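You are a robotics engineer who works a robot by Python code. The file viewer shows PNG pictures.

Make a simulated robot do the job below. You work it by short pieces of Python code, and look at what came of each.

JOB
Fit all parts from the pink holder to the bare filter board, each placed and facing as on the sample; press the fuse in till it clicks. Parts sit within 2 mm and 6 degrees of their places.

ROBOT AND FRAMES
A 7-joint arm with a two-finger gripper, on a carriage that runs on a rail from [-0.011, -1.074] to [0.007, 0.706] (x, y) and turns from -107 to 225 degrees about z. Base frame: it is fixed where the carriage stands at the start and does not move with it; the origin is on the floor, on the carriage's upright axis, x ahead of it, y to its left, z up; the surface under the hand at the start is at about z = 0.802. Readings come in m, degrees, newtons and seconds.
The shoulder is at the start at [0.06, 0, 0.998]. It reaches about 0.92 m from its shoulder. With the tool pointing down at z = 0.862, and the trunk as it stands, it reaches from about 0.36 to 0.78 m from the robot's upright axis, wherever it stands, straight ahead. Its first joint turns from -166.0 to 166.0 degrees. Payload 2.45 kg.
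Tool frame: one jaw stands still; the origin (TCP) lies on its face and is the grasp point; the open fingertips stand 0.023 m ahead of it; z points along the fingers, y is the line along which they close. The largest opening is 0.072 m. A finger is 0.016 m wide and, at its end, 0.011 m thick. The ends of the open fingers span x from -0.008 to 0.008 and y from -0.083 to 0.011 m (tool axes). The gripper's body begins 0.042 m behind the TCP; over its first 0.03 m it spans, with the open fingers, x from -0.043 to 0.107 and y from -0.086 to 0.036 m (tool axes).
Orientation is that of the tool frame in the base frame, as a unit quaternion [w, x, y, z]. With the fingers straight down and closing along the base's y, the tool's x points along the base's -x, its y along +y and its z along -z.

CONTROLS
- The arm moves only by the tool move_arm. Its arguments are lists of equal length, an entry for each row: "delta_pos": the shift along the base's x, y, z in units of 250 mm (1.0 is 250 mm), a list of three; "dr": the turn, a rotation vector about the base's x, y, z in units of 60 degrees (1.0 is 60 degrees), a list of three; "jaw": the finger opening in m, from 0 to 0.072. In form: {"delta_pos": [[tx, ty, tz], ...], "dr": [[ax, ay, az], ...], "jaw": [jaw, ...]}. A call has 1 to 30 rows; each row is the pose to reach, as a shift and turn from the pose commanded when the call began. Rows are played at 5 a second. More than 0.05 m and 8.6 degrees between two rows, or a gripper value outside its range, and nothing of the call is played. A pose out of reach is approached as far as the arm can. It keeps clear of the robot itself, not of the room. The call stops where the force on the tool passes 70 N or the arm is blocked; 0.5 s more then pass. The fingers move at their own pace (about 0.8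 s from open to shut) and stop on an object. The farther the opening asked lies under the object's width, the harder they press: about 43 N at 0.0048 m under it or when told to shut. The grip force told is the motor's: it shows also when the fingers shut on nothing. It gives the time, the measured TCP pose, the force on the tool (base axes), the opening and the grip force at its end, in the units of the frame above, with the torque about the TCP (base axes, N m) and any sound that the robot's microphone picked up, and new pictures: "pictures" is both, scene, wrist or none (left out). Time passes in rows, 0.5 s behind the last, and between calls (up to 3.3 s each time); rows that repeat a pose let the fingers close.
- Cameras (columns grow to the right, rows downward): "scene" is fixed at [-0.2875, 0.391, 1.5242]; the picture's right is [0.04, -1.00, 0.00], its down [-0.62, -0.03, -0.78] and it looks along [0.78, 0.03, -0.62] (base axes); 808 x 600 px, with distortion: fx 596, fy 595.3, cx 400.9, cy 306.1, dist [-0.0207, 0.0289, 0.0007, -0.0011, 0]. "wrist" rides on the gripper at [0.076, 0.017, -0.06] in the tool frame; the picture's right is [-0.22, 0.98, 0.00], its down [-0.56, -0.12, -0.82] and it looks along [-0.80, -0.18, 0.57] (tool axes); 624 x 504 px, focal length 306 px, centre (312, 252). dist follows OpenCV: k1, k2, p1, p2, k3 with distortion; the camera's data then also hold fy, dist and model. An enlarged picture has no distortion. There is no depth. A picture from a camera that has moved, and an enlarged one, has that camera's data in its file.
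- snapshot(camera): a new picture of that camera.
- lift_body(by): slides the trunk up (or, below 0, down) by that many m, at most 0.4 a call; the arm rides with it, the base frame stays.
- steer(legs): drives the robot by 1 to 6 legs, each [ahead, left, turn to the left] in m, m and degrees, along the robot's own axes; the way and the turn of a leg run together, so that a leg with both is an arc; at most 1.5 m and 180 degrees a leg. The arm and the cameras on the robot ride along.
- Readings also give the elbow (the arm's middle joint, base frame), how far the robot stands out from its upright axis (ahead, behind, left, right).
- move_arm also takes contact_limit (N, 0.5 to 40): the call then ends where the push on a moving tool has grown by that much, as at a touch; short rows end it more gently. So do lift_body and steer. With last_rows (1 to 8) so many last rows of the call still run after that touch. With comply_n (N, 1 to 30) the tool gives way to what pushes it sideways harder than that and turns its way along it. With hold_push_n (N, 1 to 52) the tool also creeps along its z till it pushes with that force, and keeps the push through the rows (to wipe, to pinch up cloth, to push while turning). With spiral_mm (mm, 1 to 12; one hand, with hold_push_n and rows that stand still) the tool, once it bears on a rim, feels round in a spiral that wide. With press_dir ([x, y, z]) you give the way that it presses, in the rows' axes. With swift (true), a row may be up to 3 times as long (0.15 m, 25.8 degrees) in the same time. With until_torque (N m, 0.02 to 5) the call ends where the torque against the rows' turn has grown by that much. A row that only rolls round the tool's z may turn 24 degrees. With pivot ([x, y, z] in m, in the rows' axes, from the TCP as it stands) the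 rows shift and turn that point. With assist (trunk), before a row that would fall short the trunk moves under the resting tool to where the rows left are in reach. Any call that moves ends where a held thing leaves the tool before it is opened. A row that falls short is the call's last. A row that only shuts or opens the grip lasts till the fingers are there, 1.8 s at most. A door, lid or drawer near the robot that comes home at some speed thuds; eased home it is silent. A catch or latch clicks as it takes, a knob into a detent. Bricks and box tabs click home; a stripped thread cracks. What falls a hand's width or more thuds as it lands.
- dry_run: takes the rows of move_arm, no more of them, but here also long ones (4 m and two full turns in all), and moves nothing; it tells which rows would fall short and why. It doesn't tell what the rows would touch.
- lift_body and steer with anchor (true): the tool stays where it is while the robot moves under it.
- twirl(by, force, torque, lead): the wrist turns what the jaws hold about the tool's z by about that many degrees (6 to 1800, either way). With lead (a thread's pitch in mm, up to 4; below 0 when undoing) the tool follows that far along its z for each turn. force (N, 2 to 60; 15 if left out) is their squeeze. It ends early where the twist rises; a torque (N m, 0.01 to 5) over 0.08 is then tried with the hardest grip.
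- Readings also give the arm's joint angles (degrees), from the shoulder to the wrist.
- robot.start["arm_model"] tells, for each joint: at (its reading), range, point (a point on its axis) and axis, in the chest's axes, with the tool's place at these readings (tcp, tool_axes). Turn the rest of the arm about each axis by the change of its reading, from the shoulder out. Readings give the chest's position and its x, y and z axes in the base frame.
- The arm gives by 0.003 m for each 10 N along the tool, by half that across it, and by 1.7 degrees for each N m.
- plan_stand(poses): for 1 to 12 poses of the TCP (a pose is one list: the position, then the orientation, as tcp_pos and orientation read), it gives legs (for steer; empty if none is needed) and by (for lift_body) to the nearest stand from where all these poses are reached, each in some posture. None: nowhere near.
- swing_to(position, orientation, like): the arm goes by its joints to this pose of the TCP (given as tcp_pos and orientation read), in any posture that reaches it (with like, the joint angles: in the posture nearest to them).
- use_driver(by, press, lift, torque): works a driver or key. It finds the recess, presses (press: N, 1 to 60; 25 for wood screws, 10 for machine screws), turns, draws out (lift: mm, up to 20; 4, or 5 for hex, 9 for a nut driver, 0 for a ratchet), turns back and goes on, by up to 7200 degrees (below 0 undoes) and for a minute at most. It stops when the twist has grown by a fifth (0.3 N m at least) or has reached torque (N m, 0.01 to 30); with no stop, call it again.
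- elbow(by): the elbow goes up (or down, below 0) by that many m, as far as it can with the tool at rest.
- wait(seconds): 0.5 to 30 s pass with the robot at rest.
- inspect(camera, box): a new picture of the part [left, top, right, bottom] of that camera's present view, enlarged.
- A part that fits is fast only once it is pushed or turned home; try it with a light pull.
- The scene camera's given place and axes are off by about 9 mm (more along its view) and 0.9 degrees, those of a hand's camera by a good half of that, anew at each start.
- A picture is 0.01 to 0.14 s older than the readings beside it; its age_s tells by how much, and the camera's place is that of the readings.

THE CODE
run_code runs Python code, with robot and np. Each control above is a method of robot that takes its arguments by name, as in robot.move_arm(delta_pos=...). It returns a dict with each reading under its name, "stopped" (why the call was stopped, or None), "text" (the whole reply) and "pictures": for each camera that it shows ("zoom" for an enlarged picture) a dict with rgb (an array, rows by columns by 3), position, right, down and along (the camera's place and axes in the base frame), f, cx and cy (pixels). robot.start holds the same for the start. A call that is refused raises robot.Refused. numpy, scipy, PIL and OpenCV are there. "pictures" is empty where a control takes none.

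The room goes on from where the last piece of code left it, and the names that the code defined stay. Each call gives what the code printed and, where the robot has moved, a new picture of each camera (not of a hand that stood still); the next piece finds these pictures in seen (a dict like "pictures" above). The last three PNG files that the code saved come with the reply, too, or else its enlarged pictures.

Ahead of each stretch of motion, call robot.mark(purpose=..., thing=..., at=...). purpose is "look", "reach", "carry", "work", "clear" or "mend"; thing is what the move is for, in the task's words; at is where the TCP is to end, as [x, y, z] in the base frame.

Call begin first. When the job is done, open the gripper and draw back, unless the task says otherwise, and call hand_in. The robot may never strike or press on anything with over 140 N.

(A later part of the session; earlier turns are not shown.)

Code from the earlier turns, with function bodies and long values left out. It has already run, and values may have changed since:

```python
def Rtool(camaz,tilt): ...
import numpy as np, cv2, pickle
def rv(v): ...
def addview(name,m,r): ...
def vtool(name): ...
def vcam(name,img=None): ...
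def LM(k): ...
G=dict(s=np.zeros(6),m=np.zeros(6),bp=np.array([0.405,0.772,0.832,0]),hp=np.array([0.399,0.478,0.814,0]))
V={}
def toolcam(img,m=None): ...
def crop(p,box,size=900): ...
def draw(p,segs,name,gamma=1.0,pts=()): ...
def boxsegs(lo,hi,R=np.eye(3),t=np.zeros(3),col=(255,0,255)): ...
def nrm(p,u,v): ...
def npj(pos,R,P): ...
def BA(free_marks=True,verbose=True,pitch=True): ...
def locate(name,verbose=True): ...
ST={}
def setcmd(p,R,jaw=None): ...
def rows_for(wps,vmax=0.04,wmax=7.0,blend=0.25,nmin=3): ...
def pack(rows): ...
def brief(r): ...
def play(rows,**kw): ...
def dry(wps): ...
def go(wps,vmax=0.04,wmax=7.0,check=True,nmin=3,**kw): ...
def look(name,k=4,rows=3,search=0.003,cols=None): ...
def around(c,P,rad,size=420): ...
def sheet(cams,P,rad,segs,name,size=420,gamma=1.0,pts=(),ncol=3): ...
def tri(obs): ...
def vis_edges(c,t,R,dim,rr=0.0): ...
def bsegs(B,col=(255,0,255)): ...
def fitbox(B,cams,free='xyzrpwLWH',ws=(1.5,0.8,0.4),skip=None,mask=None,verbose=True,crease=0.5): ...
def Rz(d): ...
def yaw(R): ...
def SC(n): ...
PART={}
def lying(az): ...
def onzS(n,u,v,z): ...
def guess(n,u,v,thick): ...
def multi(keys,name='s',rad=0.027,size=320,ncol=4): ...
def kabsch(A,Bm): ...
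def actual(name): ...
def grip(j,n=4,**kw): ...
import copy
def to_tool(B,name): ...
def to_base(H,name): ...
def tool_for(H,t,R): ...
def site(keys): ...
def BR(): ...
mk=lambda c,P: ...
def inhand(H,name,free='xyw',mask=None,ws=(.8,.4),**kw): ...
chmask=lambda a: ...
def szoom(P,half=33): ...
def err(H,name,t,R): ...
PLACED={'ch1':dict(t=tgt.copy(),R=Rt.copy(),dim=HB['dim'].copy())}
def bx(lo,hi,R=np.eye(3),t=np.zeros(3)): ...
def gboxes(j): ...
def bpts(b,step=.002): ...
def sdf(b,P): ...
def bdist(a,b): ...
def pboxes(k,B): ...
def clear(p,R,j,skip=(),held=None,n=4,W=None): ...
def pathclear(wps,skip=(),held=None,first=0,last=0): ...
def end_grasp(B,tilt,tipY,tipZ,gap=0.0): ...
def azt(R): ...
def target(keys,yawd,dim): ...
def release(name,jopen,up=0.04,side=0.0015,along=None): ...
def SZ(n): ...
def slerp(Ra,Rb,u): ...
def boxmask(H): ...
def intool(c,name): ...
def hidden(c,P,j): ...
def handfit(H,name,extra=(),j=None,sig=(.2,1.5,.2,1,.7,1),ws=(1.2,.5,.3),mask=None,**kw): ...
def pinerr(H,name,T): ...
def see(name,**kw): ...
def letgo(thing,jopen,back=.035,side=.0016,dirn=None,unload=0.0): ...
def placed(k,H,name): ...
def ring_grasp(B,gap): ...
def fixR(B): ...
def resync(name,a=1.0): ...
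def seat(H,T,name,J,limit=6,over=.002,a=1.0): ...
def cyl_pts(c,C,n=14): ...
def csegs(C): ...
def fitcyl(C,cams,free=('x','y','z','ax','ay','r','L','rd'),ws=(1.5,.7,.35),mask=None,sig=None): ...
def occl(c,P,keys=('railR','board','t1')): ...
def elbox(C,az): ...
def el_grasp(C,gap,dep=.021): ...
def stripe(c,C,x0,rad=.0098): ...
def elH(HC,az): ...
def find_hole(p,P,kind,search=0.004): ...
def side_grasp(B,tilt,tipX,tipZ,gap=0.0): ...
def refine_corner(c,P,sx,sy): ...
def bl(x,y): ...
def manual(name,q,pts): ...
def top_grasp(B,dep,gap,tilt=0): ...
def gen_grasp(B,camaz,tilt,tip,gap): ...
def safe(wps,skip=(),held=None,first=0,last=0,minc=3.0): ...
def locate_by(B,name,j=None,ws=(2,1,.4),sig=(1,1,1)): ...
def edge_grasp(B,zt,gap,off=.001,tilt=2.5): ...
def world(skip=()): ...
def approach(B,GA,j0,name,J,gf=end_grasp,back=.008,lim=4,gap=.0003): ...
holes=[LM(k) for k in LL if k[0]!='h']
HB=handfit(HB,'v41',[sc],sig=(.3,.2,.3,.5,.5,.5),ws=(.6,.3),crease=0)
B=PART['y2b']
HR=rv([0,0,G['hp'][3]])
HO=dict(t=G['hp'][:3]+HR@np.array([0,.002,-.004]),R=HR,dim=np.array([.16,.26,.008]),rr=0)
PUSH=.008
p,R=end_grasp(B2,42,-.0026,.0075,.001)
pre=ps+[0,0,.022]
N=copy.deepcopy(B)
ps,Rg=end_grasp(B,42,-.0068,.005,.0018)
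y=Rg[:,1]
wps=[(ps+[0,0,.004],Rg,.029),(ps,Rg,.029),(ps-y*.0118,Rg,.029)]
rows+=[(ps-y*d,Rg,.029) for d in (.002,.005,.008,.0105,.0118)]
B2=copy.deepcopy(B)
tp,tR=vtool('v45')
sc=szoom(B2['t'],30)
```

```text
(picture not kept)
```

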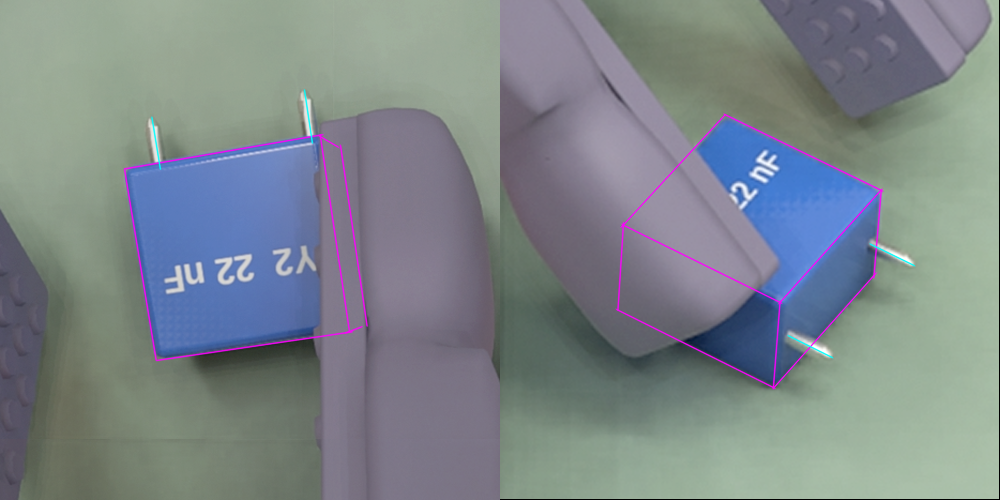

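```python
PART['y2b']=B=B2
resync('v45',.7)
pg,Rg=end_grasp(B,42,-.0028,.0078,.0004); y=Rg[:,1]; print(clear(pg+y*.001,Rg,.026,skip=['y2b'],n=3))
p0=ST['p'].copy()
r=play([(p0+y*.0012,Rg,.027),(0.5*(p0+pg)+y*.0011,Rg,.025),(pg+y*.0008,Rg,.0235),(pg,Rg,.023)],contact_limit=4)
assert not r['stopped']
J=.0148; r=grip(J,2); see('v46')
HB=to_tool(B,'v46'); HB['t'][1]=-HB['dim'][0]/2+.0003
sc=szoom(B['t'],30)
HB=handfit(HB,'v46',sig=(.3,.7,.3,1,.5,1),ws=(.8,.4,.3),crease=0)
Bh=to_base(HB,'v46'); sheet([vcam('v46'),sc],Bh['t'],0.02,bsegs(Bh),'s',size=500,gamma=.8); print(HB['t'])
```

```text
resync mm [-0.14 -0.06 -0.4 ] deg [ 0.07 -0.11 -0.04] x 0.7
[(1.7, 'f0', 'holder'), (2.9, 'f0', 'table'), (10.4, 'motor', 'holder')]
t 134.0 tcp [0.4218, 0.3495, 0.8238] off cmd mm [ 0.8 -0.1 -0.2] deg [-0.  -0.1 -0. ] F [0.6, -0.1, -0.2] w 0.0232 gf 0.1 q [-7.5, 46.3, -7.2, 120.6, -59.3, 61.8, -34.0] stopped None
   extra {"joints allow a turn about the tool's z of": [330.0, -140.0]}
t 135.2 tcp [0.4217, 0.3495, 0.8238] off cmd mm [ 0.7 -0.1 -0.2] deg [-0.  -0.1 -0. ] F [-0.3, -0.1, 0.1] w 0.0181 gf 25.3 q [-7.5, 46.3, -7.3, 120.6, -59.3, 61.8, -34.0] stopped None
   extra {'mean force': [0.4, 0.17, -0.02], "joints allow a turn about the tool's z of": [330.0, -140.0]}
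v46 2 holes; offset mm [ 0.1467 -0.4791  0.    ] sd [0.0012 0.0064 0.    ]
v46 2 rms mm 0.001 d [-0.15  0.46  0.06] [ 0.  0. -0.]
v46 2 holes; offset mm [-0.0027  0.0026  0.    ] sd [0.0014 0.0007 0.    ]
v46 2 rms mm 0.001 d [-0.15  0.45  0.07] [0. 0. 0.]
n 32 med mm 0.047 t [-0.0025 -0.0091  0.0242] dim [18.8 11.9 17.9] X [-0.    -1.     0.001] Z [-0.67  -0.    -0.743]
in-hand shift mm [ 0.02 -0.02 -0.01] deg [ 0.04  0.01 -0.04]
[-0.0025 -0.0091  0.0242]
at 135 s; pictures: scene, wrist, _.png, s.png
```

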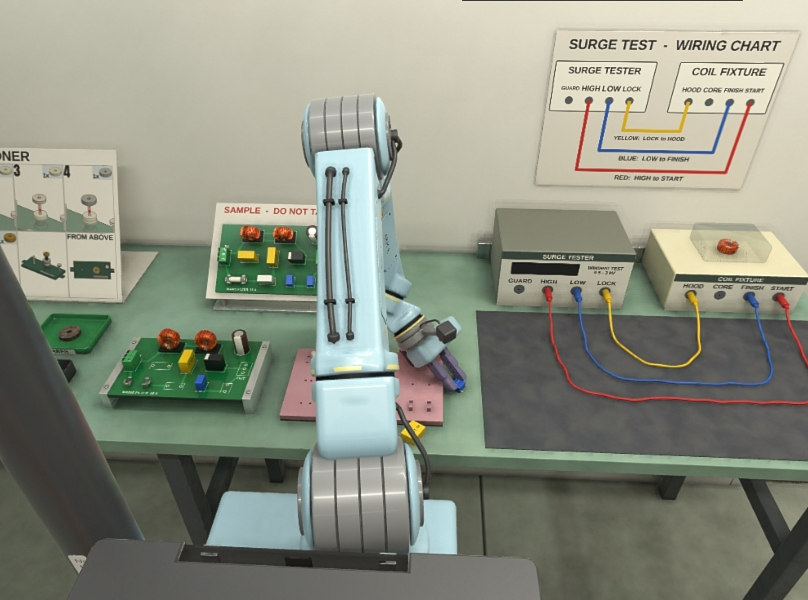

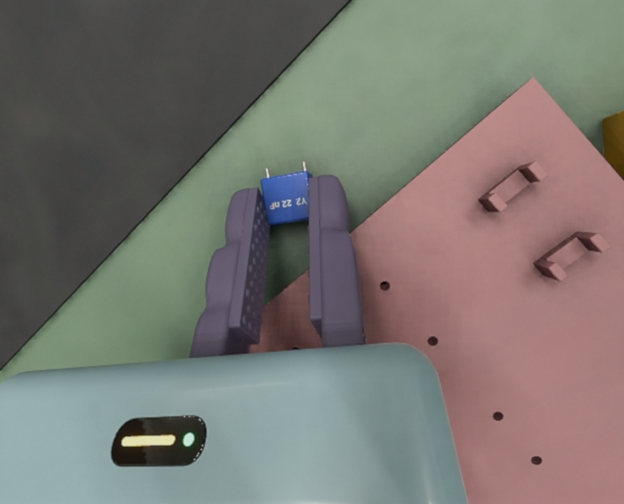

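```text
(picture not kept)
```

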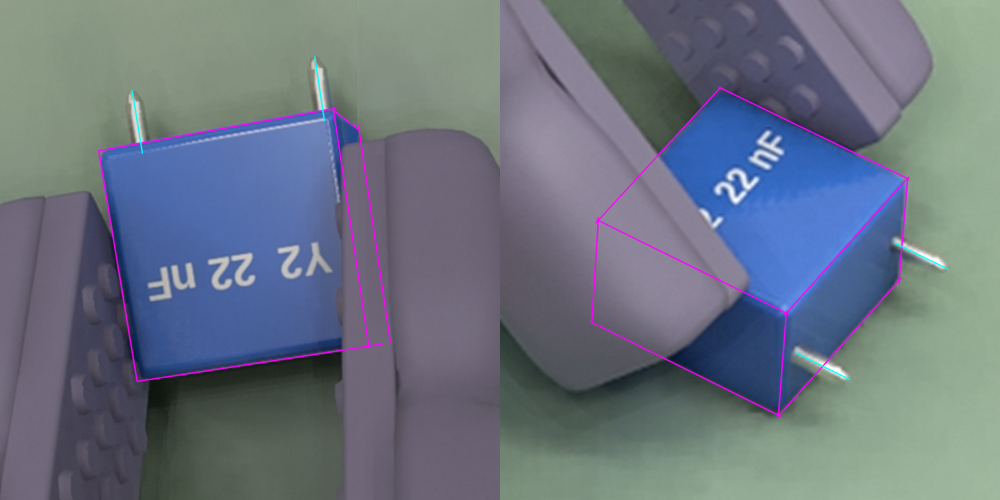

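```python
resync('v46',.7)
T=target(['y2a','y2b'],0,HB['dim'])
p,R=tool_for(HB,T['t']+[0,0,.014],T['R']); print(p,azt(R),clear(*tool_for(HB,T['t'],T['R']),.024,skip=['y2b']))
p0,R0_=ST['p'].copy(),ST['R'].copy()
wps=[(p0+[0,0,.03],slerp(R0_,R,.03),J),([0.395,0.52,0.905],slerp(R0_,R,.5),J),(p+[0,-.03,.022],slerp(R0_,R,.95),J),(p,R,J)]
safe(wps,skip=['y2b'],held=HB,first=3)
robot.mark(purpose='carry',thing='second Y2 capacitor',at=(p-[0,0,.014]).tolist())
r=go(wps)
see('v47'); Bh=pinerr(HB,'v47',T); print(V['v47']['obs'].keys())
sc=szoom(Bh['t'],40)
sheet([vcam('v47'),sc],Bh['t']-[0,0,.01],0.028,bsegs(Bh),'s',size=600,gamma=0.6,pts=holes);
```

```text
resync mm [ 0.07  0.35 -0.18] deg [-0.01 -0.05  0.08] x 0.7
[0.3623 0.6916 0.873 ] (np.float64(269.3), np.float64(42.0), np.float64(-0.0)) [(2.8, 'f0', 'board'), (17.8, 'm0', 'rec'), (18.0, 'f1', 'railR'), (21.6, 'cam', 'holder')]
path 55 [(14.0, ('held', 'board'), 54), (16.9, ('held', 'holder'), 3), (22.9, ('held', 'table'), 3), (24.3, ('held', 'railR'), 51), (25.2, ('m0', 'rec'), 54)]
dry: every row is in reach
t 139.0 tcp [0.361, 0.6925, 0.8732] off cmd mm [-1.3  0.9  0.2] deg [-0.2 -0.1  0.2] F [0.4, 0.5, 0.6] w 0.0181 gf 26.2 q [22.7, 48.2, 57.7, 142.2, 1.2, -10.1, -67.8] stopped None
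   extra {"joints allow a turn about the tool's z of": [310.0, -190.0]}
v47 5 holes; offset mm [0.2377 0.9699 0.    ] sd [0.2194 0.0342 0.    ]
v47 5 rms mm 0.041 d [ 0.23 -0.08 -0.23] [ 0.    0.02 -0.05]
v47 5 holes; offset mm [ 0.0061 -0.0008  0.    ] sd [0.0519 0.0329 0.    ]
v47 5 rms mm 0.045 d [ 0.22 -0.08 -0.23] [ 0.    0.02 -0.06]
pin tips - holes mm [-1.22  0.66  7.59] [-1.22  0.71  7.59] | deg [-0.17  0.01  0.16]
dict_keys(['o1', 'o2', 'o3', 'y2a', 'y2b'])
at 139 s; pictures: scene, wrist, _.png, s.png
```

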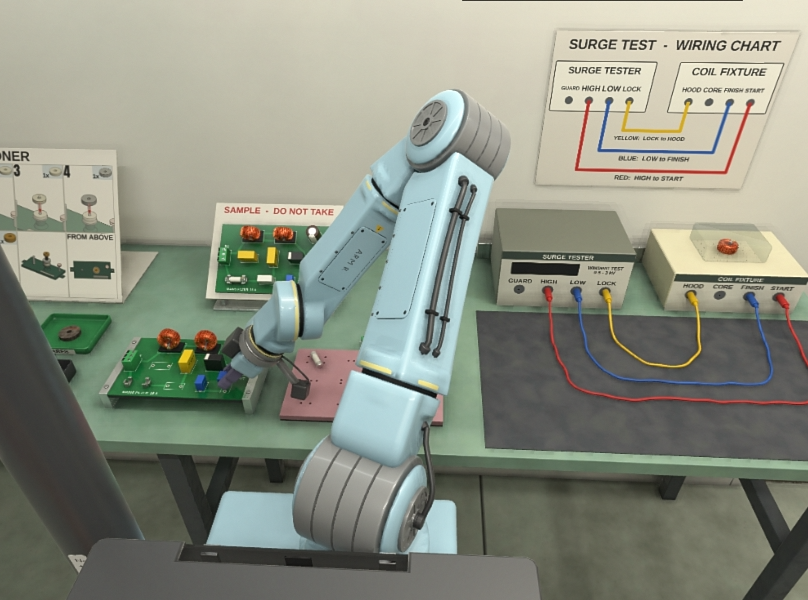

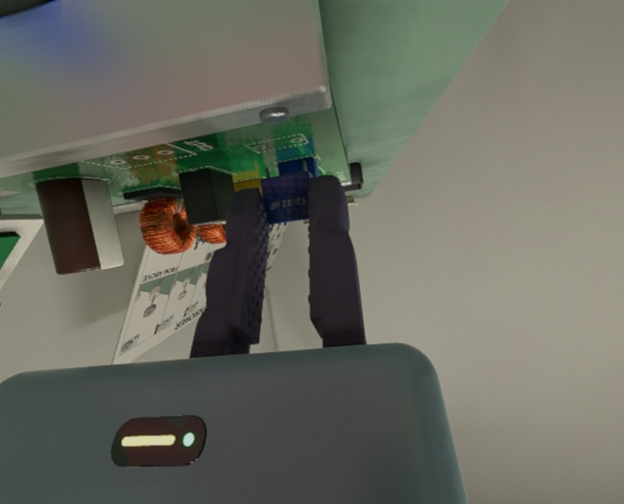

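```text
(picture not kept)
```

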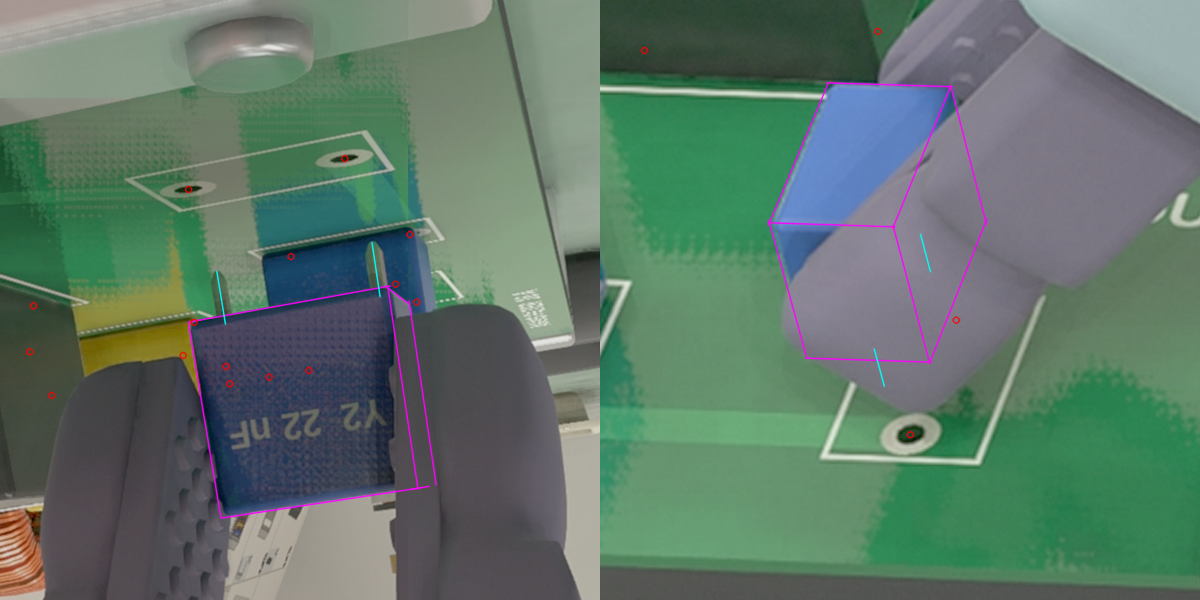

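```python
HB=handfit(HB,'v47',[sc],sig=(.3,.2,.3,.5,.5,.5),ws=(.6,.3),crease=0); Bh=pinerr(HB,'v47',T)
resync('v47',.6)
p,R=tool_for(HB,T['t']+[0,0,.008],T['R'])
r=go([(p,R,J)],vmax=.008)
see('v48',rows=2); Bh=pinerr(HB,'v48',T); print(V['v48']['obs'].keys())
sc=szoom(Bh['t'],40)
cs=sheet([vcam('v48'),sc],Bh['t']-[0,0,.01],0.022,bsegs(Bh),'s',size=560,gamma=0.6,pts=holes);
```

```text
n 56 med mm 0.062 t [-0.0024 -0.0091  0.0241] dim [18.8 11.9 17.9] X [-0.    -1.     0.001] Z [-0.669 -0.001 -0.743]
in-hand shift mm [ 0.1   0.01 -0.04] deg [-0.01 -0.04  0.  ]
pin tips - holes mm [-1.23  0.57  7.55] [-1.23  0.61  7.55] | deg [-0.14  0.02  0.17]
resync mm [-1.16  0.75 -1.35] deg [-0.17  0.01  0.16] x 0.6
dry: every row is in reach
t 139.9 tcp [0.3628, 0.691, 0.8675] off cmd mm [ 0.5 -0.7  0.5] deg [-0.2  0.   0.1] F [-0.6, 0.4, -0.5] w 0.0181 gf 25.5 q [22.5, 48.9, 57.0, 142.0, 0.9, -10.5, -68.0] stopped None
   extra {"joints allow a turn about the tool's z of": [310.0, -190.0]}
v48 5 holes; offset mm [0.7157 0.7208 0.    ] sd [0.1278 0.0262 0.    ]
v48 5 rms mm 0.032 d [-0.45 -0.16 -0.13] [-0.    0.   -0.03]
v48 5 holes; offset mm [0.0035 0.0028 0.    ] sd [0.0415 0.0204 0.    ]
v48 5 rms mm 0.031 d [-0.45 -0.19 -0.12] [ 0.    0.   -0.01]
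pin tips - holes mm [ 0.05 -1.09  3.03] [ 0.05 -1.06  3.03] | deg [-0.18  0.04  0.09]
dict_keys(['o1', 'o2', 'o3', 'y2a', 'y2b'])
at 140 s; pictures: scene, wrist, _.png, s.png
```

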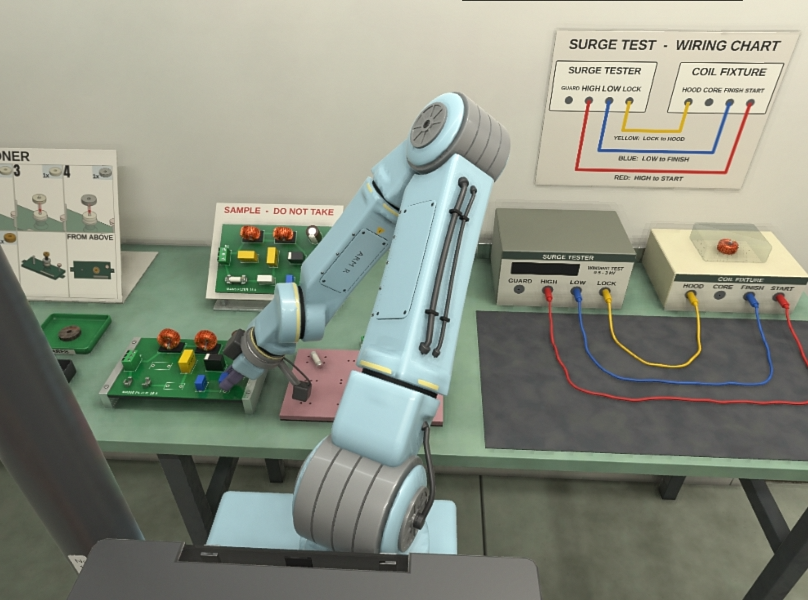

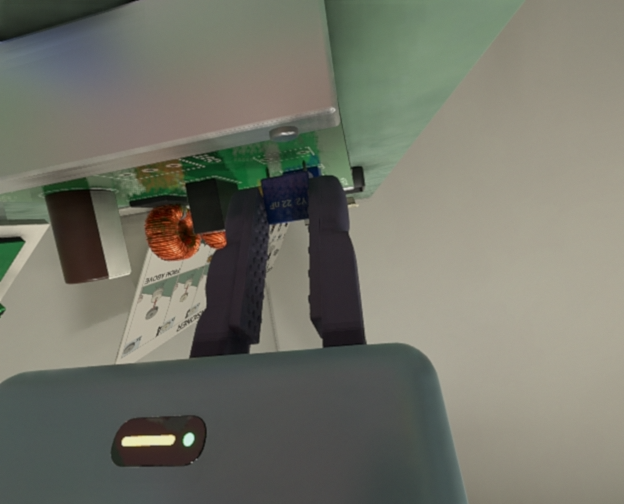

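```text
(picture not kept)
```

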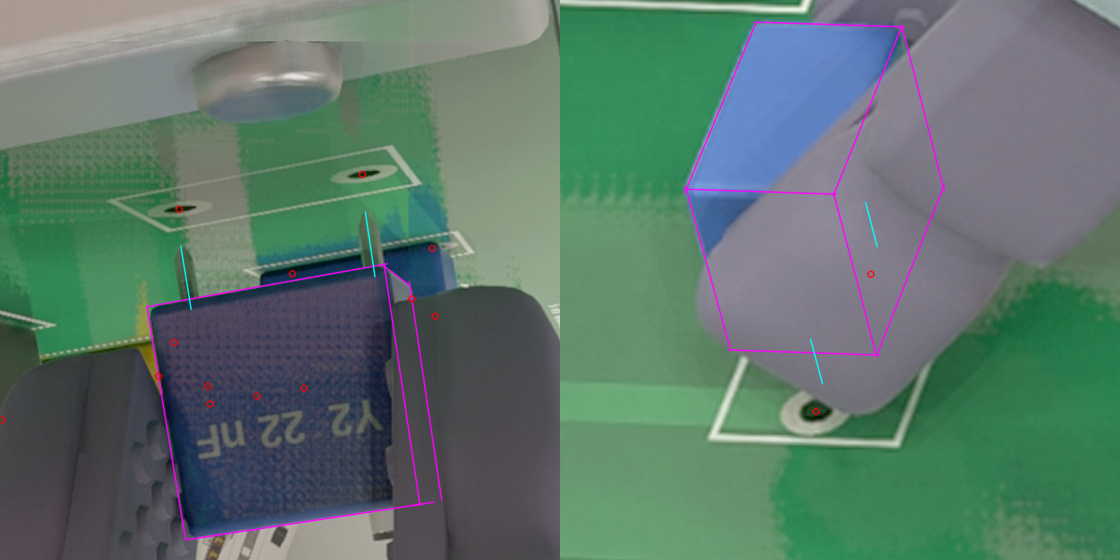

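```python
THING='second Y2 capacitor'
r=seat(HB,T,'v48',J,limit=5,a=.6)
see('v49',rows=2); Bh=pinerr(HB,'v49',T)
sc=szoom(Bh['t'],40)
sheet([vcam('v49'),sc],Bh['t']-[0,0,.006],0.022,bsegs(Bh),'s',size=520,gamma=0.6,pts=holes);
```

```text
resync mm [ 0.09 -1.    0.09] deg [-0.18  0.04  0.09] x 0.6
t 142.5 tcp [0.3619, 0.6936, 0.8602] off cmd mm [0. 0. 0.] deg [0. 0. 0.] F [0.6, 0.7, 0.7] w 0.0181 gf 25.4 q [21.9, 50.5, 56.1, 141.9, 0.5, -12.0, -68.1] stopped stopped in row 10: the force on the tool changed by as much as was asked; the commanded pose now lies on the row's line, as far along as the tool got
   extra {"joints allow a turn about the tool's z of": [310.0, -190.0], 'stopped in row 10': "the force on the tool changed by as much as was asked; the commanded pose now lies on the row's line, as far along as the tool got"}
v49 no holes
v49 no holes
pin tips - holes mm [ 0.03  1.33 -4.34] [ 0.03  1.39 -4.36] | deg [0.36 0.06 0.22]
at 142 s; pictures: scene, wrist, _.png, s.png
```

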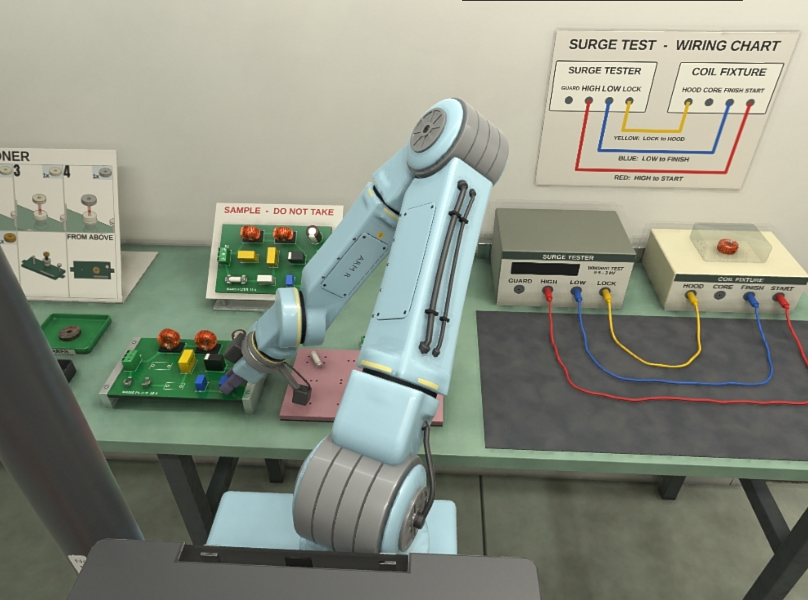

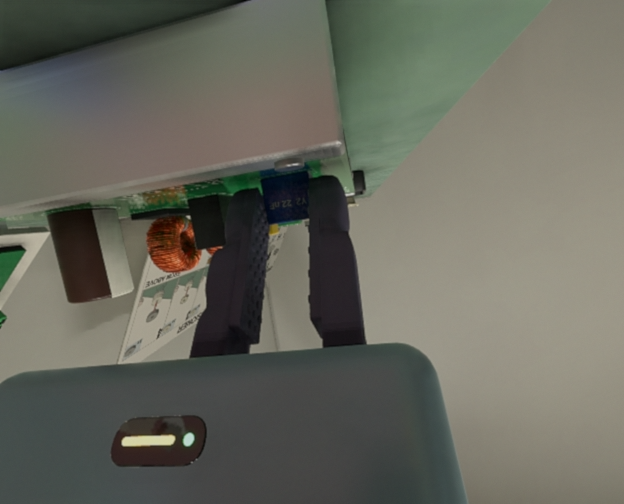

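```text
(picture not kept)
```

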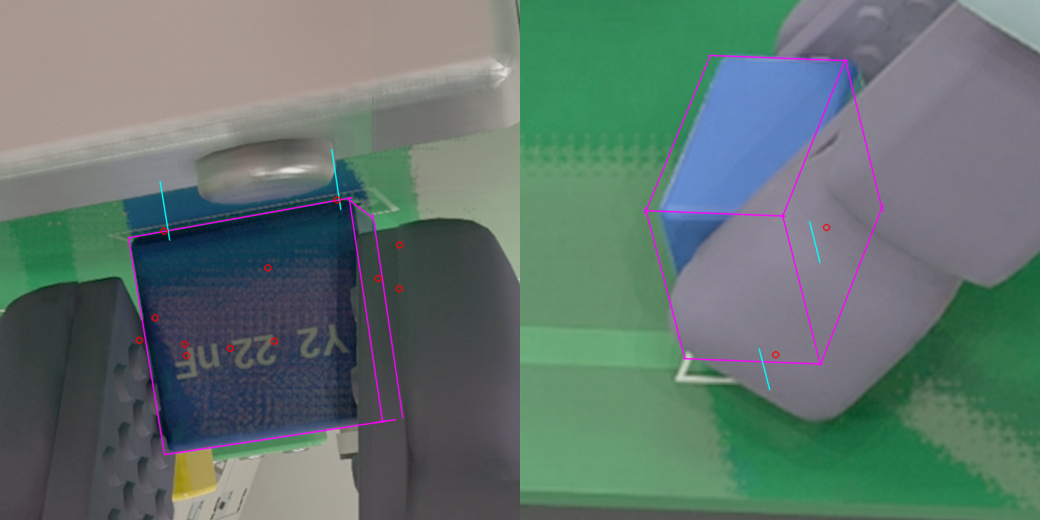

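```python
PLACED['y2b']=target(['y2a','y2b'],0,HB['dim']); PART.pop('y2b')
B=PART['t2']; B['dim']=np.array([.0287,.0168,.0218]); B['pins']=[(-.0095,0),(0,0),(.0095,0)]
cams=[SZ('b'),vcam('v1'),vcam('v2'),vcam('v3')]
Wd=world(['t2'])
fitbox(B,cams,'xyzw',ws=(1,.5,.3),mask=lambda c,P: occl(c,P,('holder',)))
sheet(cams,B['t'],0.026,bsegs(B),'s',size=340,ncol=4,gamma=.7)
T=target(['o1','o3'],0,B['dim']); print('openings',-T['R'][:,1])
for tl in (38,42):
  for push in (0,.004,.008):
    B2=copy.deepcopy(B); B2['t']=B['t']-B['R'][:,0]*push
    for tY,tZ in ((0,.009),(-.002,.011),(-.004,.013),(-.006,.011)):
        p,R=end_grasp(B2,tl,tY,tZ,.0005); print(tl,push,tY,tZ,clear(p,R,B['dim'][0]+.0025,skip=['t2'],n=3))
  p,R=end_grasp(T,tl,0,.009,.002); print('   put',clear(p,R,.034,skip=['t2']))
```

```text
n 418 med mm 0.049 t [0.5187 0.491  0.808 ] dim [28.7 16.8 21.8] X [-0.938 -0.347  0.   ] Z [ 0.347 -0.938  0.   ]
openings [-0.0114 -0.9999 -0.    ]
38 0 0 0.009 [(-2.7, 'm0', 'holder'), (2.0, 'f0', 'table'), (4.2, 'motor', 'holder')]
38 0 -0.002 0.011 [(-1.7, 'm0', 'holder'), (4.0, 'f0', 'table'), (6.2, 'motor', 'holder')]
38 0 -0.004 0.013 [(-0.8, 'm0', 'holder'), (6.0, 'f0', 'table'), (8.2, 'motor', 'holder')]
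38 0 -0.006 0.011 [(-0.9, 'm0', 'holder'), (8.0, 'f0', 'table'), (10.2, 'motor', 'holder')]
38 0.004 0 0.009 [(0.2, 'm0', 'holder'), (2.0, 'f0', 'table'), (4.2, 'motor', 'holder')]
38 0.004 -0.002 0.011 [(1.3, 'm0', 'holder'), (4.0, 'f0', 'table'), (6.2, 'motor', 'holder')]
38 0.004 -0.004 0.013 [(2.5, 'm0', 'holder'), (6.0, 'f0', 'table'), (8.2, 'motor', 'holder')]
38 0.004 -0.006 0.011 [(2.3, 'm0', 'holder'), (8.0, 'f0', 'table'), (10.2, 'motor', 'holder')]
38 0.008 0 0.009 [(2.0, 'f0', 'table'), (3.6, 'm0', 'holder'), (5.1, 'motor', 'holder')]
38 0.008 -0.002 0.011 [(4.0, 'f0', 'table'), (4.8, 'm0', 'holder'), (7.1, 'motor', 'holder')]
38 0.008 -0.004 0.013 [(6.0, 'f0', 'table'), (6.0, 'm0', 'holder'), (9.2, 'motor', 'holder')]
38 0.008 -0.006 0.011 [(5.9, 'm0', 'holder'), (8.0, 'f0', 'table'), (10.8, 'motor', 'holder')]
   put [(4.1, 'f0', 'board'), (5.1, 'm0', 'el'), (7.8, 'f0', 'railR'), (10.9, 'f0', 'y2b')]
42 0 0 0.009 [(-2.8, 'm0', 'holder'), (2.3, 'f0', 'table'), (9.8, 'motor', 'holder')]
42 0 -0.002 0.011 [(-1.7, 'm0', 'holder'), (4.3, 'f0', 'table'), (11.8, 'motor', 'holder')]
42 0 -0.004 0.013 [(-0.8, 'm0', 'holder'), (6.3, 'f0', 'table'), (13.8, 'motor', 'holder')]
42 0 -0.006 0.011 [(-0.7, 'm0', 'holder'), (8.3, 'f0', 'table'), (15.8, 'motor', 'holder')]
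42 0.004 0 0.009 [(0.0, 'm0', 'holder'), (2.3, 'f0', 'table'), (9.8, 'motor', 'holder')]
42 0.004 -0.002 0.011 [(1.2, 'm0', 'holder'), (4.3, 'f0', 'table'), (11.8, 'motor', 'holder')]
42 0.004 -0.004 0.013 [(2.5, 'm0', 'holder'), (6.3, 'f0', 'table'), (13.1, 'f1', 'res')]
42 0.004 -0.006 0.011 [(2.4, 'm0', 'holder'), (8.3, 'f0', 'table'), (15.5, 'f1', 'res')]
42 0.008 0 0.009 [(2.3, 'f0', 'table'), (3.4, 'm0', 'holder'), (10.1, 'motor', 'holder')]
42 0.008 -0.002 0.011 [(4.3, 'f0', 'table'), (4.7, 'm0', 'holder'), (11.3, 'f1', 'res')]
42 0.008 -0.004 0.013 [(6.0, 'm0', 'holder'), (6.3, 'f0', 'table'), (11.4, 'f1', 'res')]
42 0.008 -0.006 0.011 [(5.9, 'm0', 'holder'), (8.3, 'f0', 'table'), (14.1, 'f1', 'res')]
   put [(3.6, 'f0', 'board'), (5.1, 'm0', 'el'), (7.5, 'f0', 'railR'), (11.1, 'f0', 'y2b')]
at 142 s; pictures: s.png
```

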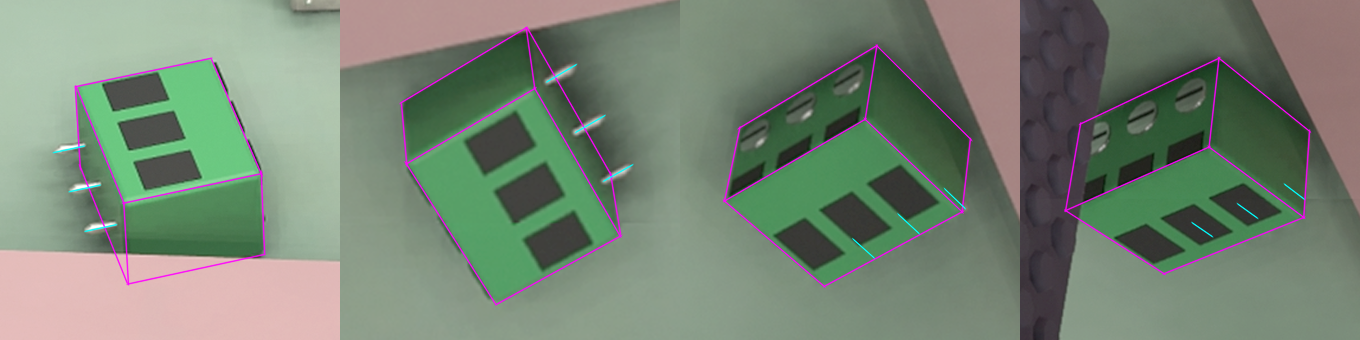

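```python
JO=.0345
def t2pose(Bq,tY,tZ,mgap): return end_grasp(Bq,41,tY,tZ,JO-Bq['dim'][0]-mgap)
for tY,tZ in ((-.0085,.009),(-.0095,.008),(-.010,.008),(-.009,.011),(-.0105,.007),(-.011,.007)):
    print(tY,tZ,clear(*t2pose(B,tY,tZ,.0018),JO,skip=['t2'],n=2))
r=letgo('second Y2 capacitor',.0235,back=.033,side=.0018,dirn=[0,-.3,1])
ps,Rg=t2pose(B,-.0105,.0075,.0018)
pre=ps+[0,0,.022]
wps=[(np.array([.42,.62,.92]),Rtool(235,12),.03),(np.array([.50,.52,.915]),Rtool(150,-25),JO),(pre+[0,0,.018],slerp(Rtool(150,-25),Rg,.9),JO),(pre,Rg,JO)]
safe(wps); dry(wps)
```

```text
-0.0085 0.009 [(-0.6, 'm0', 'holder'), (10.7, 'f0', 'table')]
-0.0095 0.008 [(-0.3, 'm0', 'holder'), (11.7, 'f0', 'table')]
-0.01 0.008 [(0.2, 'm0', 'holder'), (12.2, 'f0', 'table')]
-0.009 0.011 [(0.1, 'm0', 'holder'), (11.2, 'f0', 'table')]
-0.0105 0.007 [(0.7, 'm0', 'holder'), (12.7, 'f0', 'table')]
-0.011 0.007 [(1.2, 'm0', 'holder'), (13.2, 'f0', 'table')]
t 144.3 tcp [0.3595, 0.6828, 0.8913] off cmd mm [-0.6 -1.3 -0.5] deg [-0.1 -0.  -0.1] F [-0.1, 0.0, 0.1] w 0.024 gf 0.0 q [27.0, 46.1, 61.4, 142.8, -0.3, -6.6, -67.3] stopped None
   extra {"joints allow a turn about the tool's z of": [310.0, -190.0]}
path 94 [(18.2, ('m0', 't2'), 93), (21.0, ('f0', 'y2b'), 0), (22.7, ('m0', 'holder'), 93), (30.8, ('body', 'holder'), 91), (31.4, ('wrist', 'tester'), 89)]
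dry: every row is in reach
at 144 s; pictures: scene, wrist
```

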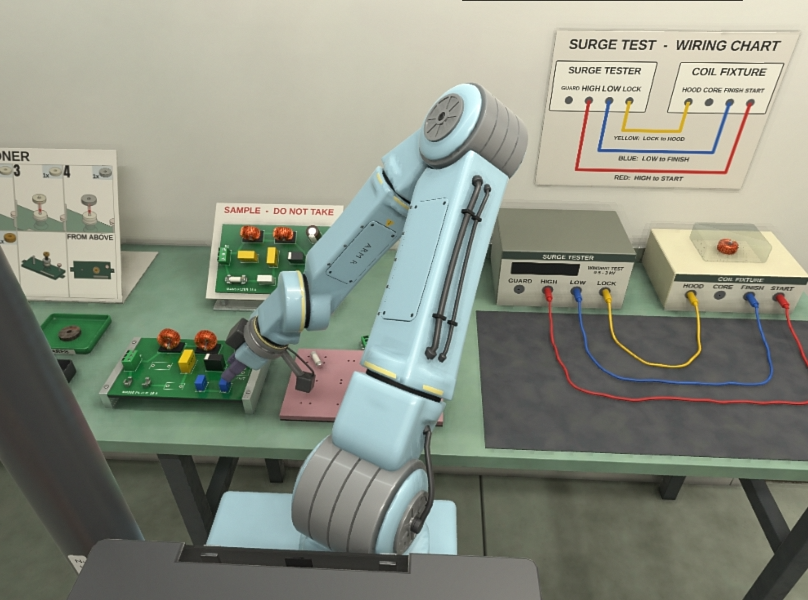

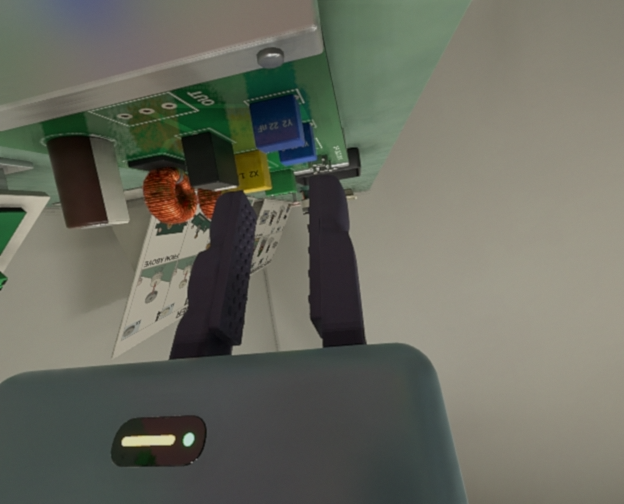

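```python
robot.mark(purpose='reach',thing='terminal block behind the holder',at=ps.tolist())
r=go(wps,check=False,wmax=7.5)
see('v50')
tp,tR=vtool('v50'); N=copy.deepcopy(B); fitbox(N,[vcam('v50')],'xyw',ws=(1.2,.6,.3),crease=0,mask=lambda c,P: hidden(intool(c,'v50'),tR.T@(P-tp),JO)); print((N['t']-B['t'])*1e3)
sheet([vcam('v50')],B['t'],0.035,lambda c:bsegs(B)(c)+bsegs(HO,(255,255,0))(c),'s',gamma=.7,size=560);
```

```text
t 150.1 tcp [0.5416, 0.4832, 0.8543] off cmd mm [ 0.9 -1.1 -1.3] deg [ 0.2  0.1 -0.1] F [0.2, 0.2, 0.0] w 0.034 gf 0.1 q [3.6, 50.2, -9.5, 99.3, 24.1, 87.2, -1.5] stopped None
   extra {"joints allow a turn about the tool's z of": [240.0, -250.0]}
v50 17 holes; offset mm [-1.1327  0.8945  0.    ] sd [0.2269 0.2312 0.    ]
v50 17 rms mm 0.009 d [ 0.41 -0.81 -0.6 ] [-0.04 -0.05  0.02]
v50 17 holes; offset mm [-0.0004 -0.0015  0.    ] sd [0.0091 0.0075 0.    ]
v50 17 rms mm 0.008 d [ 0.41 -0.81 -0.59] [-0.04 -0.05  0.02]
n 65 med mm 0.038 t [0.5183 0.4909 0.808 ] dim [28.7 16.8 21.8] X [-0.938 -0.346  0.   ] Z [ 0.346 -0.938  0.   ]
[-0.3983 -0.1198  0.    ]
at 150 s; pictures: scene, wrist, _.png, s.png
```

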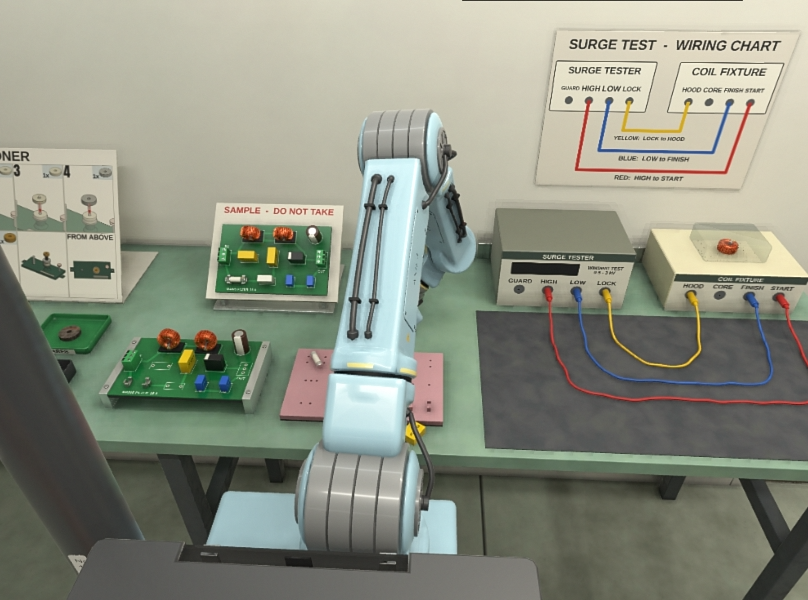

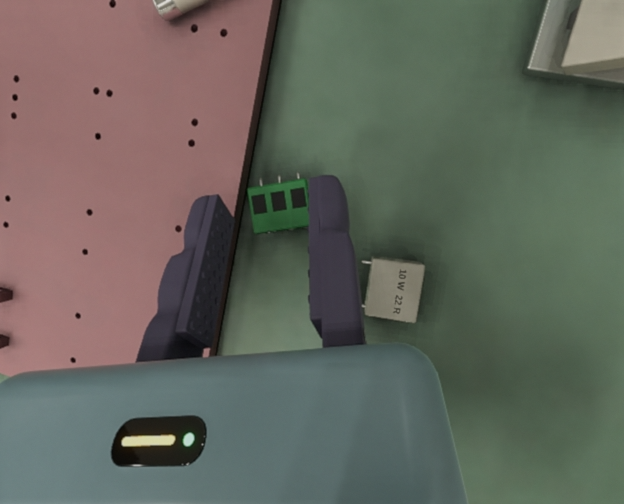

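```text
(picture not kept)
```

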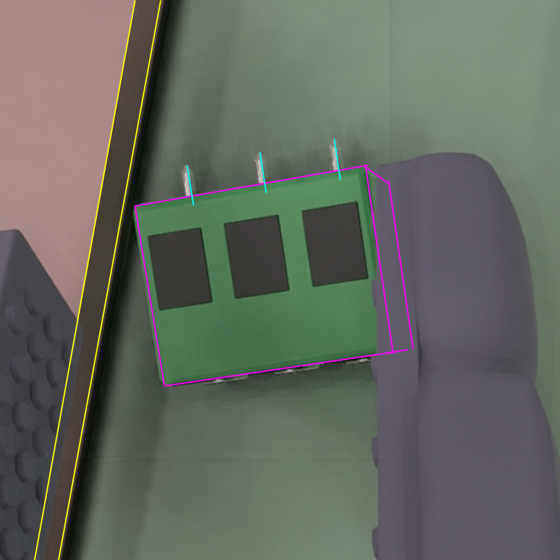

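```python
B['t']=B['t']+0.7*(N['t']-B['t'])
resync('v50',.6)
ps,Rg=t2pose(B,-.0107,.0072,.0022); y=Rg[:,1]
rows=rows_for([(ps+[0,0,.004],Rg,JO),(ps,Rg,JO)],.008)
rows+=[(ps+y*d,Rg,JO) for d in (.002,.0045,.007,.0088,.0095)]
r=play(rows,contact_limit=4)
see('v51')
B2=copy.deepcopy(B); B2['t']=B['t']+y*.007; tp,tR=vtool('v51')
fitbox(B2,[vcam('v51')],'xyw',ws=(2,1,.4),crease=0,mask=lambda c,P: hidden(intool(c,'v51'),tR.T@(P-tp),JO)); print((B2['t']-B['t'])*1e3)
sheet([vcam('v51')],B2['t'],0.03,bsegs(B2),'s',gamma=.7,size=560);
```

```text
resync mm [ 1.26 -1.7  -1.28] deg [0.13 0.06 0.03] x 0.6
t 152.4 tcp [0.5487, 0.4878, 0.8321] off cmd mm [-0.2  0.1 -1.7] deg [-0.   0.1  0.1] F [-0.5, 0.3, -0.6] w 0.034 gf 0.0 q [3.3, 53.0, -9.2, 97.6, 25.5, 85.8, -1.5] stopped None
   extra {"joints allow a turn about the tool's z of": [240.0, -250.0]}
v51 12 holes; offset mm [0.2367 0.4312 0.    ] sd [0.1196 0.2566 0.    ]
v51 12 rms mm 0.013 d [ 0.4  -0.51  0.76] [ 0.06 -0.04 -0.02]
v51 12 holes; offset mm [ 0.0005 -0.0013  0.    ] sd [0.0095 0.0118 0.    ]
v51 12 rms mm 0.010 d [ 0.41 -0.52  0.77] [ 0.06 -0.05 -0.03]
n 73 med mm 0.066 t [0.5253 0.4937 0.808 ] dim [28.7 16.8 21.8] X [-0.935 -0.354  0.   ] Z [ 0.354 -0.935  0.   ]
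[6.9555 2.7284 0.    ]
at 152 s; pictures: scene, wrist, _.png, s.png
```

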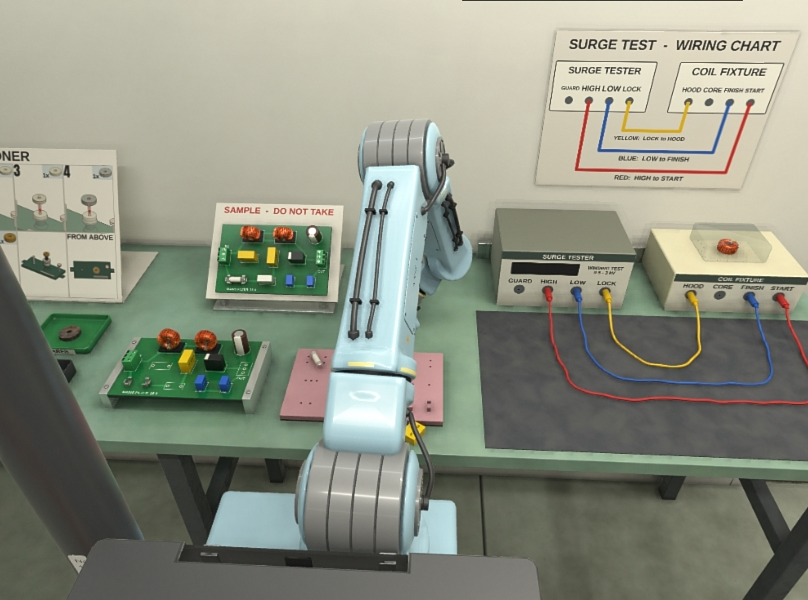

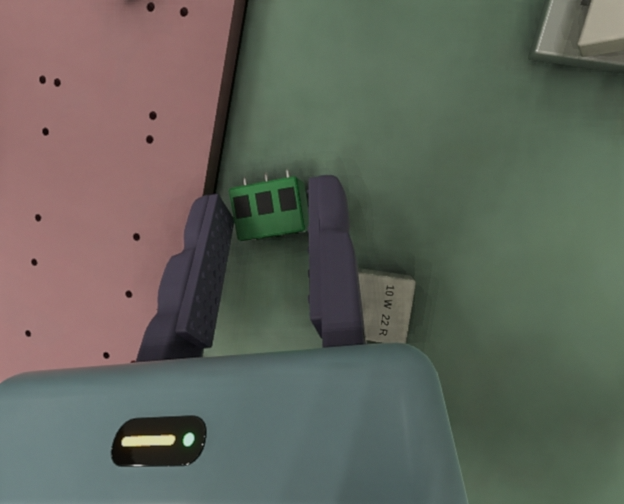

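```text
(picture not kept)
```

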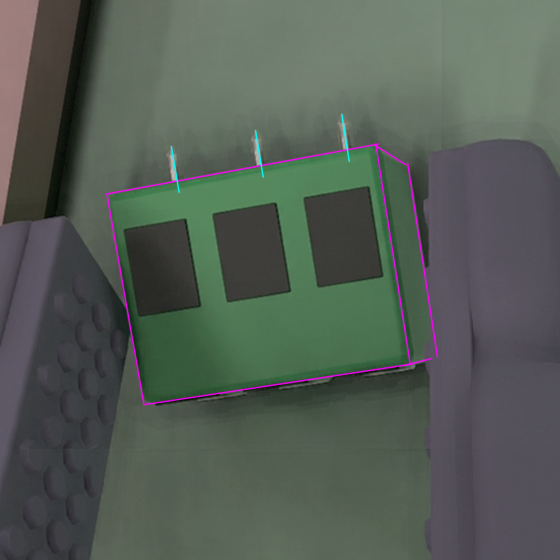

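```python
PART['t2']=B=B2
resync('v51',.7)
pg,Rg=end_grasp(B,41,-.0015,.0102,.0028); y=Rg[:,1]; print(clear(pg,Rg,JO,skip=['t2'],n=3))
p0=ST['p'].copy()
r=play([(p0-y*.0015,Rg,JO),(0.65*p0+.35*pg-y*.0012,Rg,JO),(0.25*p0+.75*pg-y*.0005,Rg,JO),(pg,Rg,JO)],contact_limit=4)
assert not r['stopped']
J=.0246; r=grip(J,2); see('v52')
HB=to_tool(B,'v52'); HB['t'][1]=-HB['dim'][0]/2+.0003
HB=handfit(HB,'v52',sig=(.3,.7,.3,1,.5,1),ws=(.8,.4,.3),crease=0)
Bh=to_base(HB,'v52'); sheet([vcam('v52')],Bh['t'],0.025,bsegs(Bh),'s',size=600,gamma=.8); print(HB['t'])
```

```text
resync mm [-0.13 -0.45 -0.19] deg [0.03 0.02 0.11] x 0.7
[(2.7, 'm0', 'holder'), (3.7, 'f0', 'table'), (10.9, 'f1', 'res')]
t 153.5 tcp [0.5476, 0.4844, 0.8236] off cmd mm [ 0.3  0.2 -1. ] deg [0.1 0.2 0.2] F [0.8, 0.2, 0.0] w 0.034 gf 0.0 q [3.7, 54.1, -9.0, 97.2, 25.3, 85.5, -2.3] stopped None
   extra {"joints allow a turn about the tool's z of": [240.0, -250.0]}
t 154.7 tcp [0.5476, 0.4843, 0.8237] off cmd mm [ 0.3  0.1 -0.9] deg [0.1 0.2 0.2] F [0.2, 0.0, 0.7] w 0.0281 gf 25.6 q [3.7, 54.1, -9.0, 97.2, 25.3, 85.5, -2.3] stopped None
   extra {'mean force': [-0.06, 0.0, -0.1], "joints allow a turn about the tool's z of": [240.0, -250.0]}
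v52 10 holes; offset mm [0.7625 0.4939 0.    ] sd [0.1278 0.2192 0.    ]
v52 10 rms mm 0.009 d [-0.11 -0.57  0.73] [-0.02 -0.06 -0.08]
v52 10 holes; offset mm [0.0001 0.004  0.    ] sd [0.0085 0.0049 0.    ]
v52 10 rms mm 0.006 d [-0.12 -0.57  0.73] [-0.02 -0.06 -0.08]
n 54 med mm 0.069 t [-0.0011 -0.0142  0.0238] dim [28.7 16.8 21.8] X [ 0.    -1.     0.003] Z [-0.655 -0.002 -0.755]
in-hand shift mm [ 0.01 -0.14  0.01] deg [ 0.    0.03 -0.05]
[-0.0011 -0.0142  0.0238]
at 155 s; pictures: scene, wrist, _.png, s.png
```

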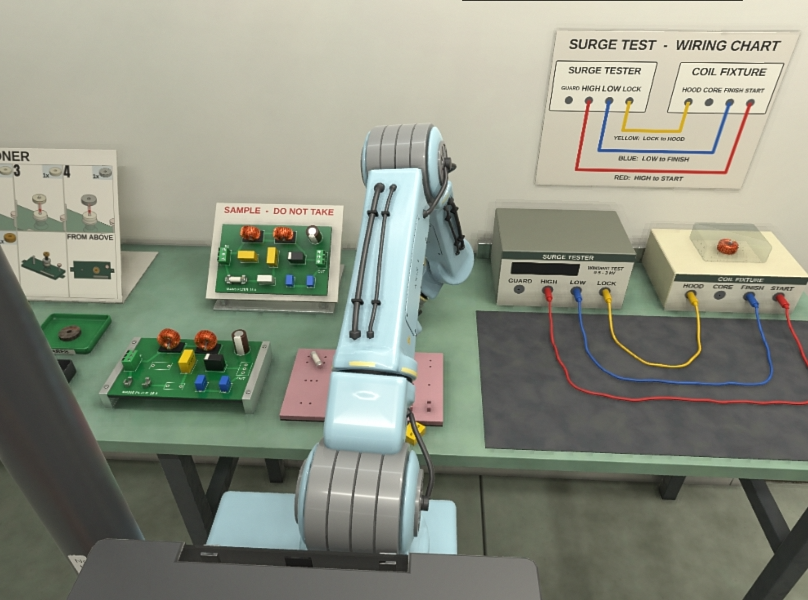

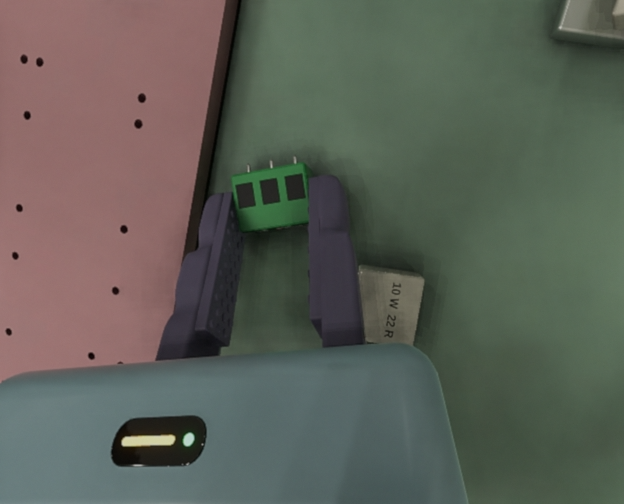

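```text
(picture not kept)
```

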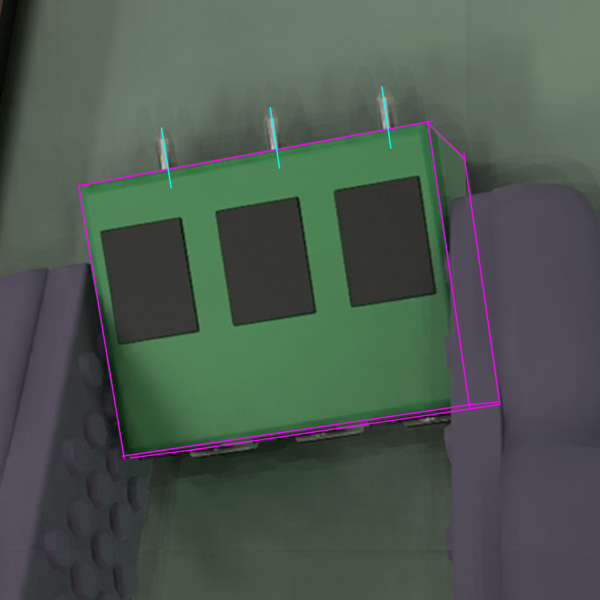

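```python
resync('v52',.7)
T=target(['o1','o3'],0,HB['dim'])
p,R=tool_for(HB,T['t']+[0,0,.014],T['R']); print(p,azt(R),clear(*tool_for(HB,T['t'],T['R']),.033,skip=['t2']))
p0,R0_=ST['p'].copy(),ST['R'].copy()
wps=[(p0+[0.001,0,.03],R0_,J),([0.50,0.52,0.905],Rtool(155,-22),J),([0.43,0.60,0.915],Rtool(240,18),J),(p+[-.002,-.022,.02],slerp(Rtool(240,18),R,.92),J),(p,R,J)]
safe(wps,skip=['t2'],held=HB,first=3)
robot.mark(purpose='carry',thing='terminal block OUT',at=(p-[0,0,.014]).tolist())
r=go(wps,wmax=7.8)
see('v53'); Bh=pinerr(HB,'v53',T); print(V['v53']['obs'].keys())
sc=szoom(Bh['t'],40)
cs=sheet([vcam('v53'),sc],Bh['t']-[0,0,.012],0.028,bsegs(Bh),'s',size=640,gamma=0.6,pts=holes);
```

```text
resync mm [ 0.55 -0.37 -0.14] deg [0.07 0.07 0.17] x 0.7
[0.403  0.6747 0.8759] (np.float64(269.3), np.float64(40.9), np.float64(-0.1)) [(3.9, 'm0', 'el'), (5.5, 'f0', 'board'), (7.7, 'f0', 'railR'), (13.6, 'f0', 'y2b')]
path 99 [(12.3, ('m0', 'el'), 98), (13.3, ('held', 'railR'), 98), (14.0, ('held', 'board'), 98), (20.4, ('held', 'holder'), 3), (21.4, ('held', 'el'), 95)]
dry: every row is in reach
t 160.6 tcp [0.4019, 0.6747, 0.8762] off cmd mm [-1.1  0.   0.3] deg [ 0.1 -0.1 -0.4] F [-0.5, 0.2, -0.6] w 0.0281 gf 25.8 q [26.4, 48.5, 57.4, 136.3, 4.4, -1.0, -78.3] stopped None
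   extra {"joints allow a turn about the tool's z of": [330.0, -190.0]}
v53 no holes
v53 no holes
pin tips - holes mm [-0.83  0.13  9.02] [-0.83  0.08  9.02] [-0.83  0.03  9.03] | deg [ 0.05 -0.04 -0.31]
dict_keys([])
at 161 s; pictures: scene, wrist, _.png, s.png
```

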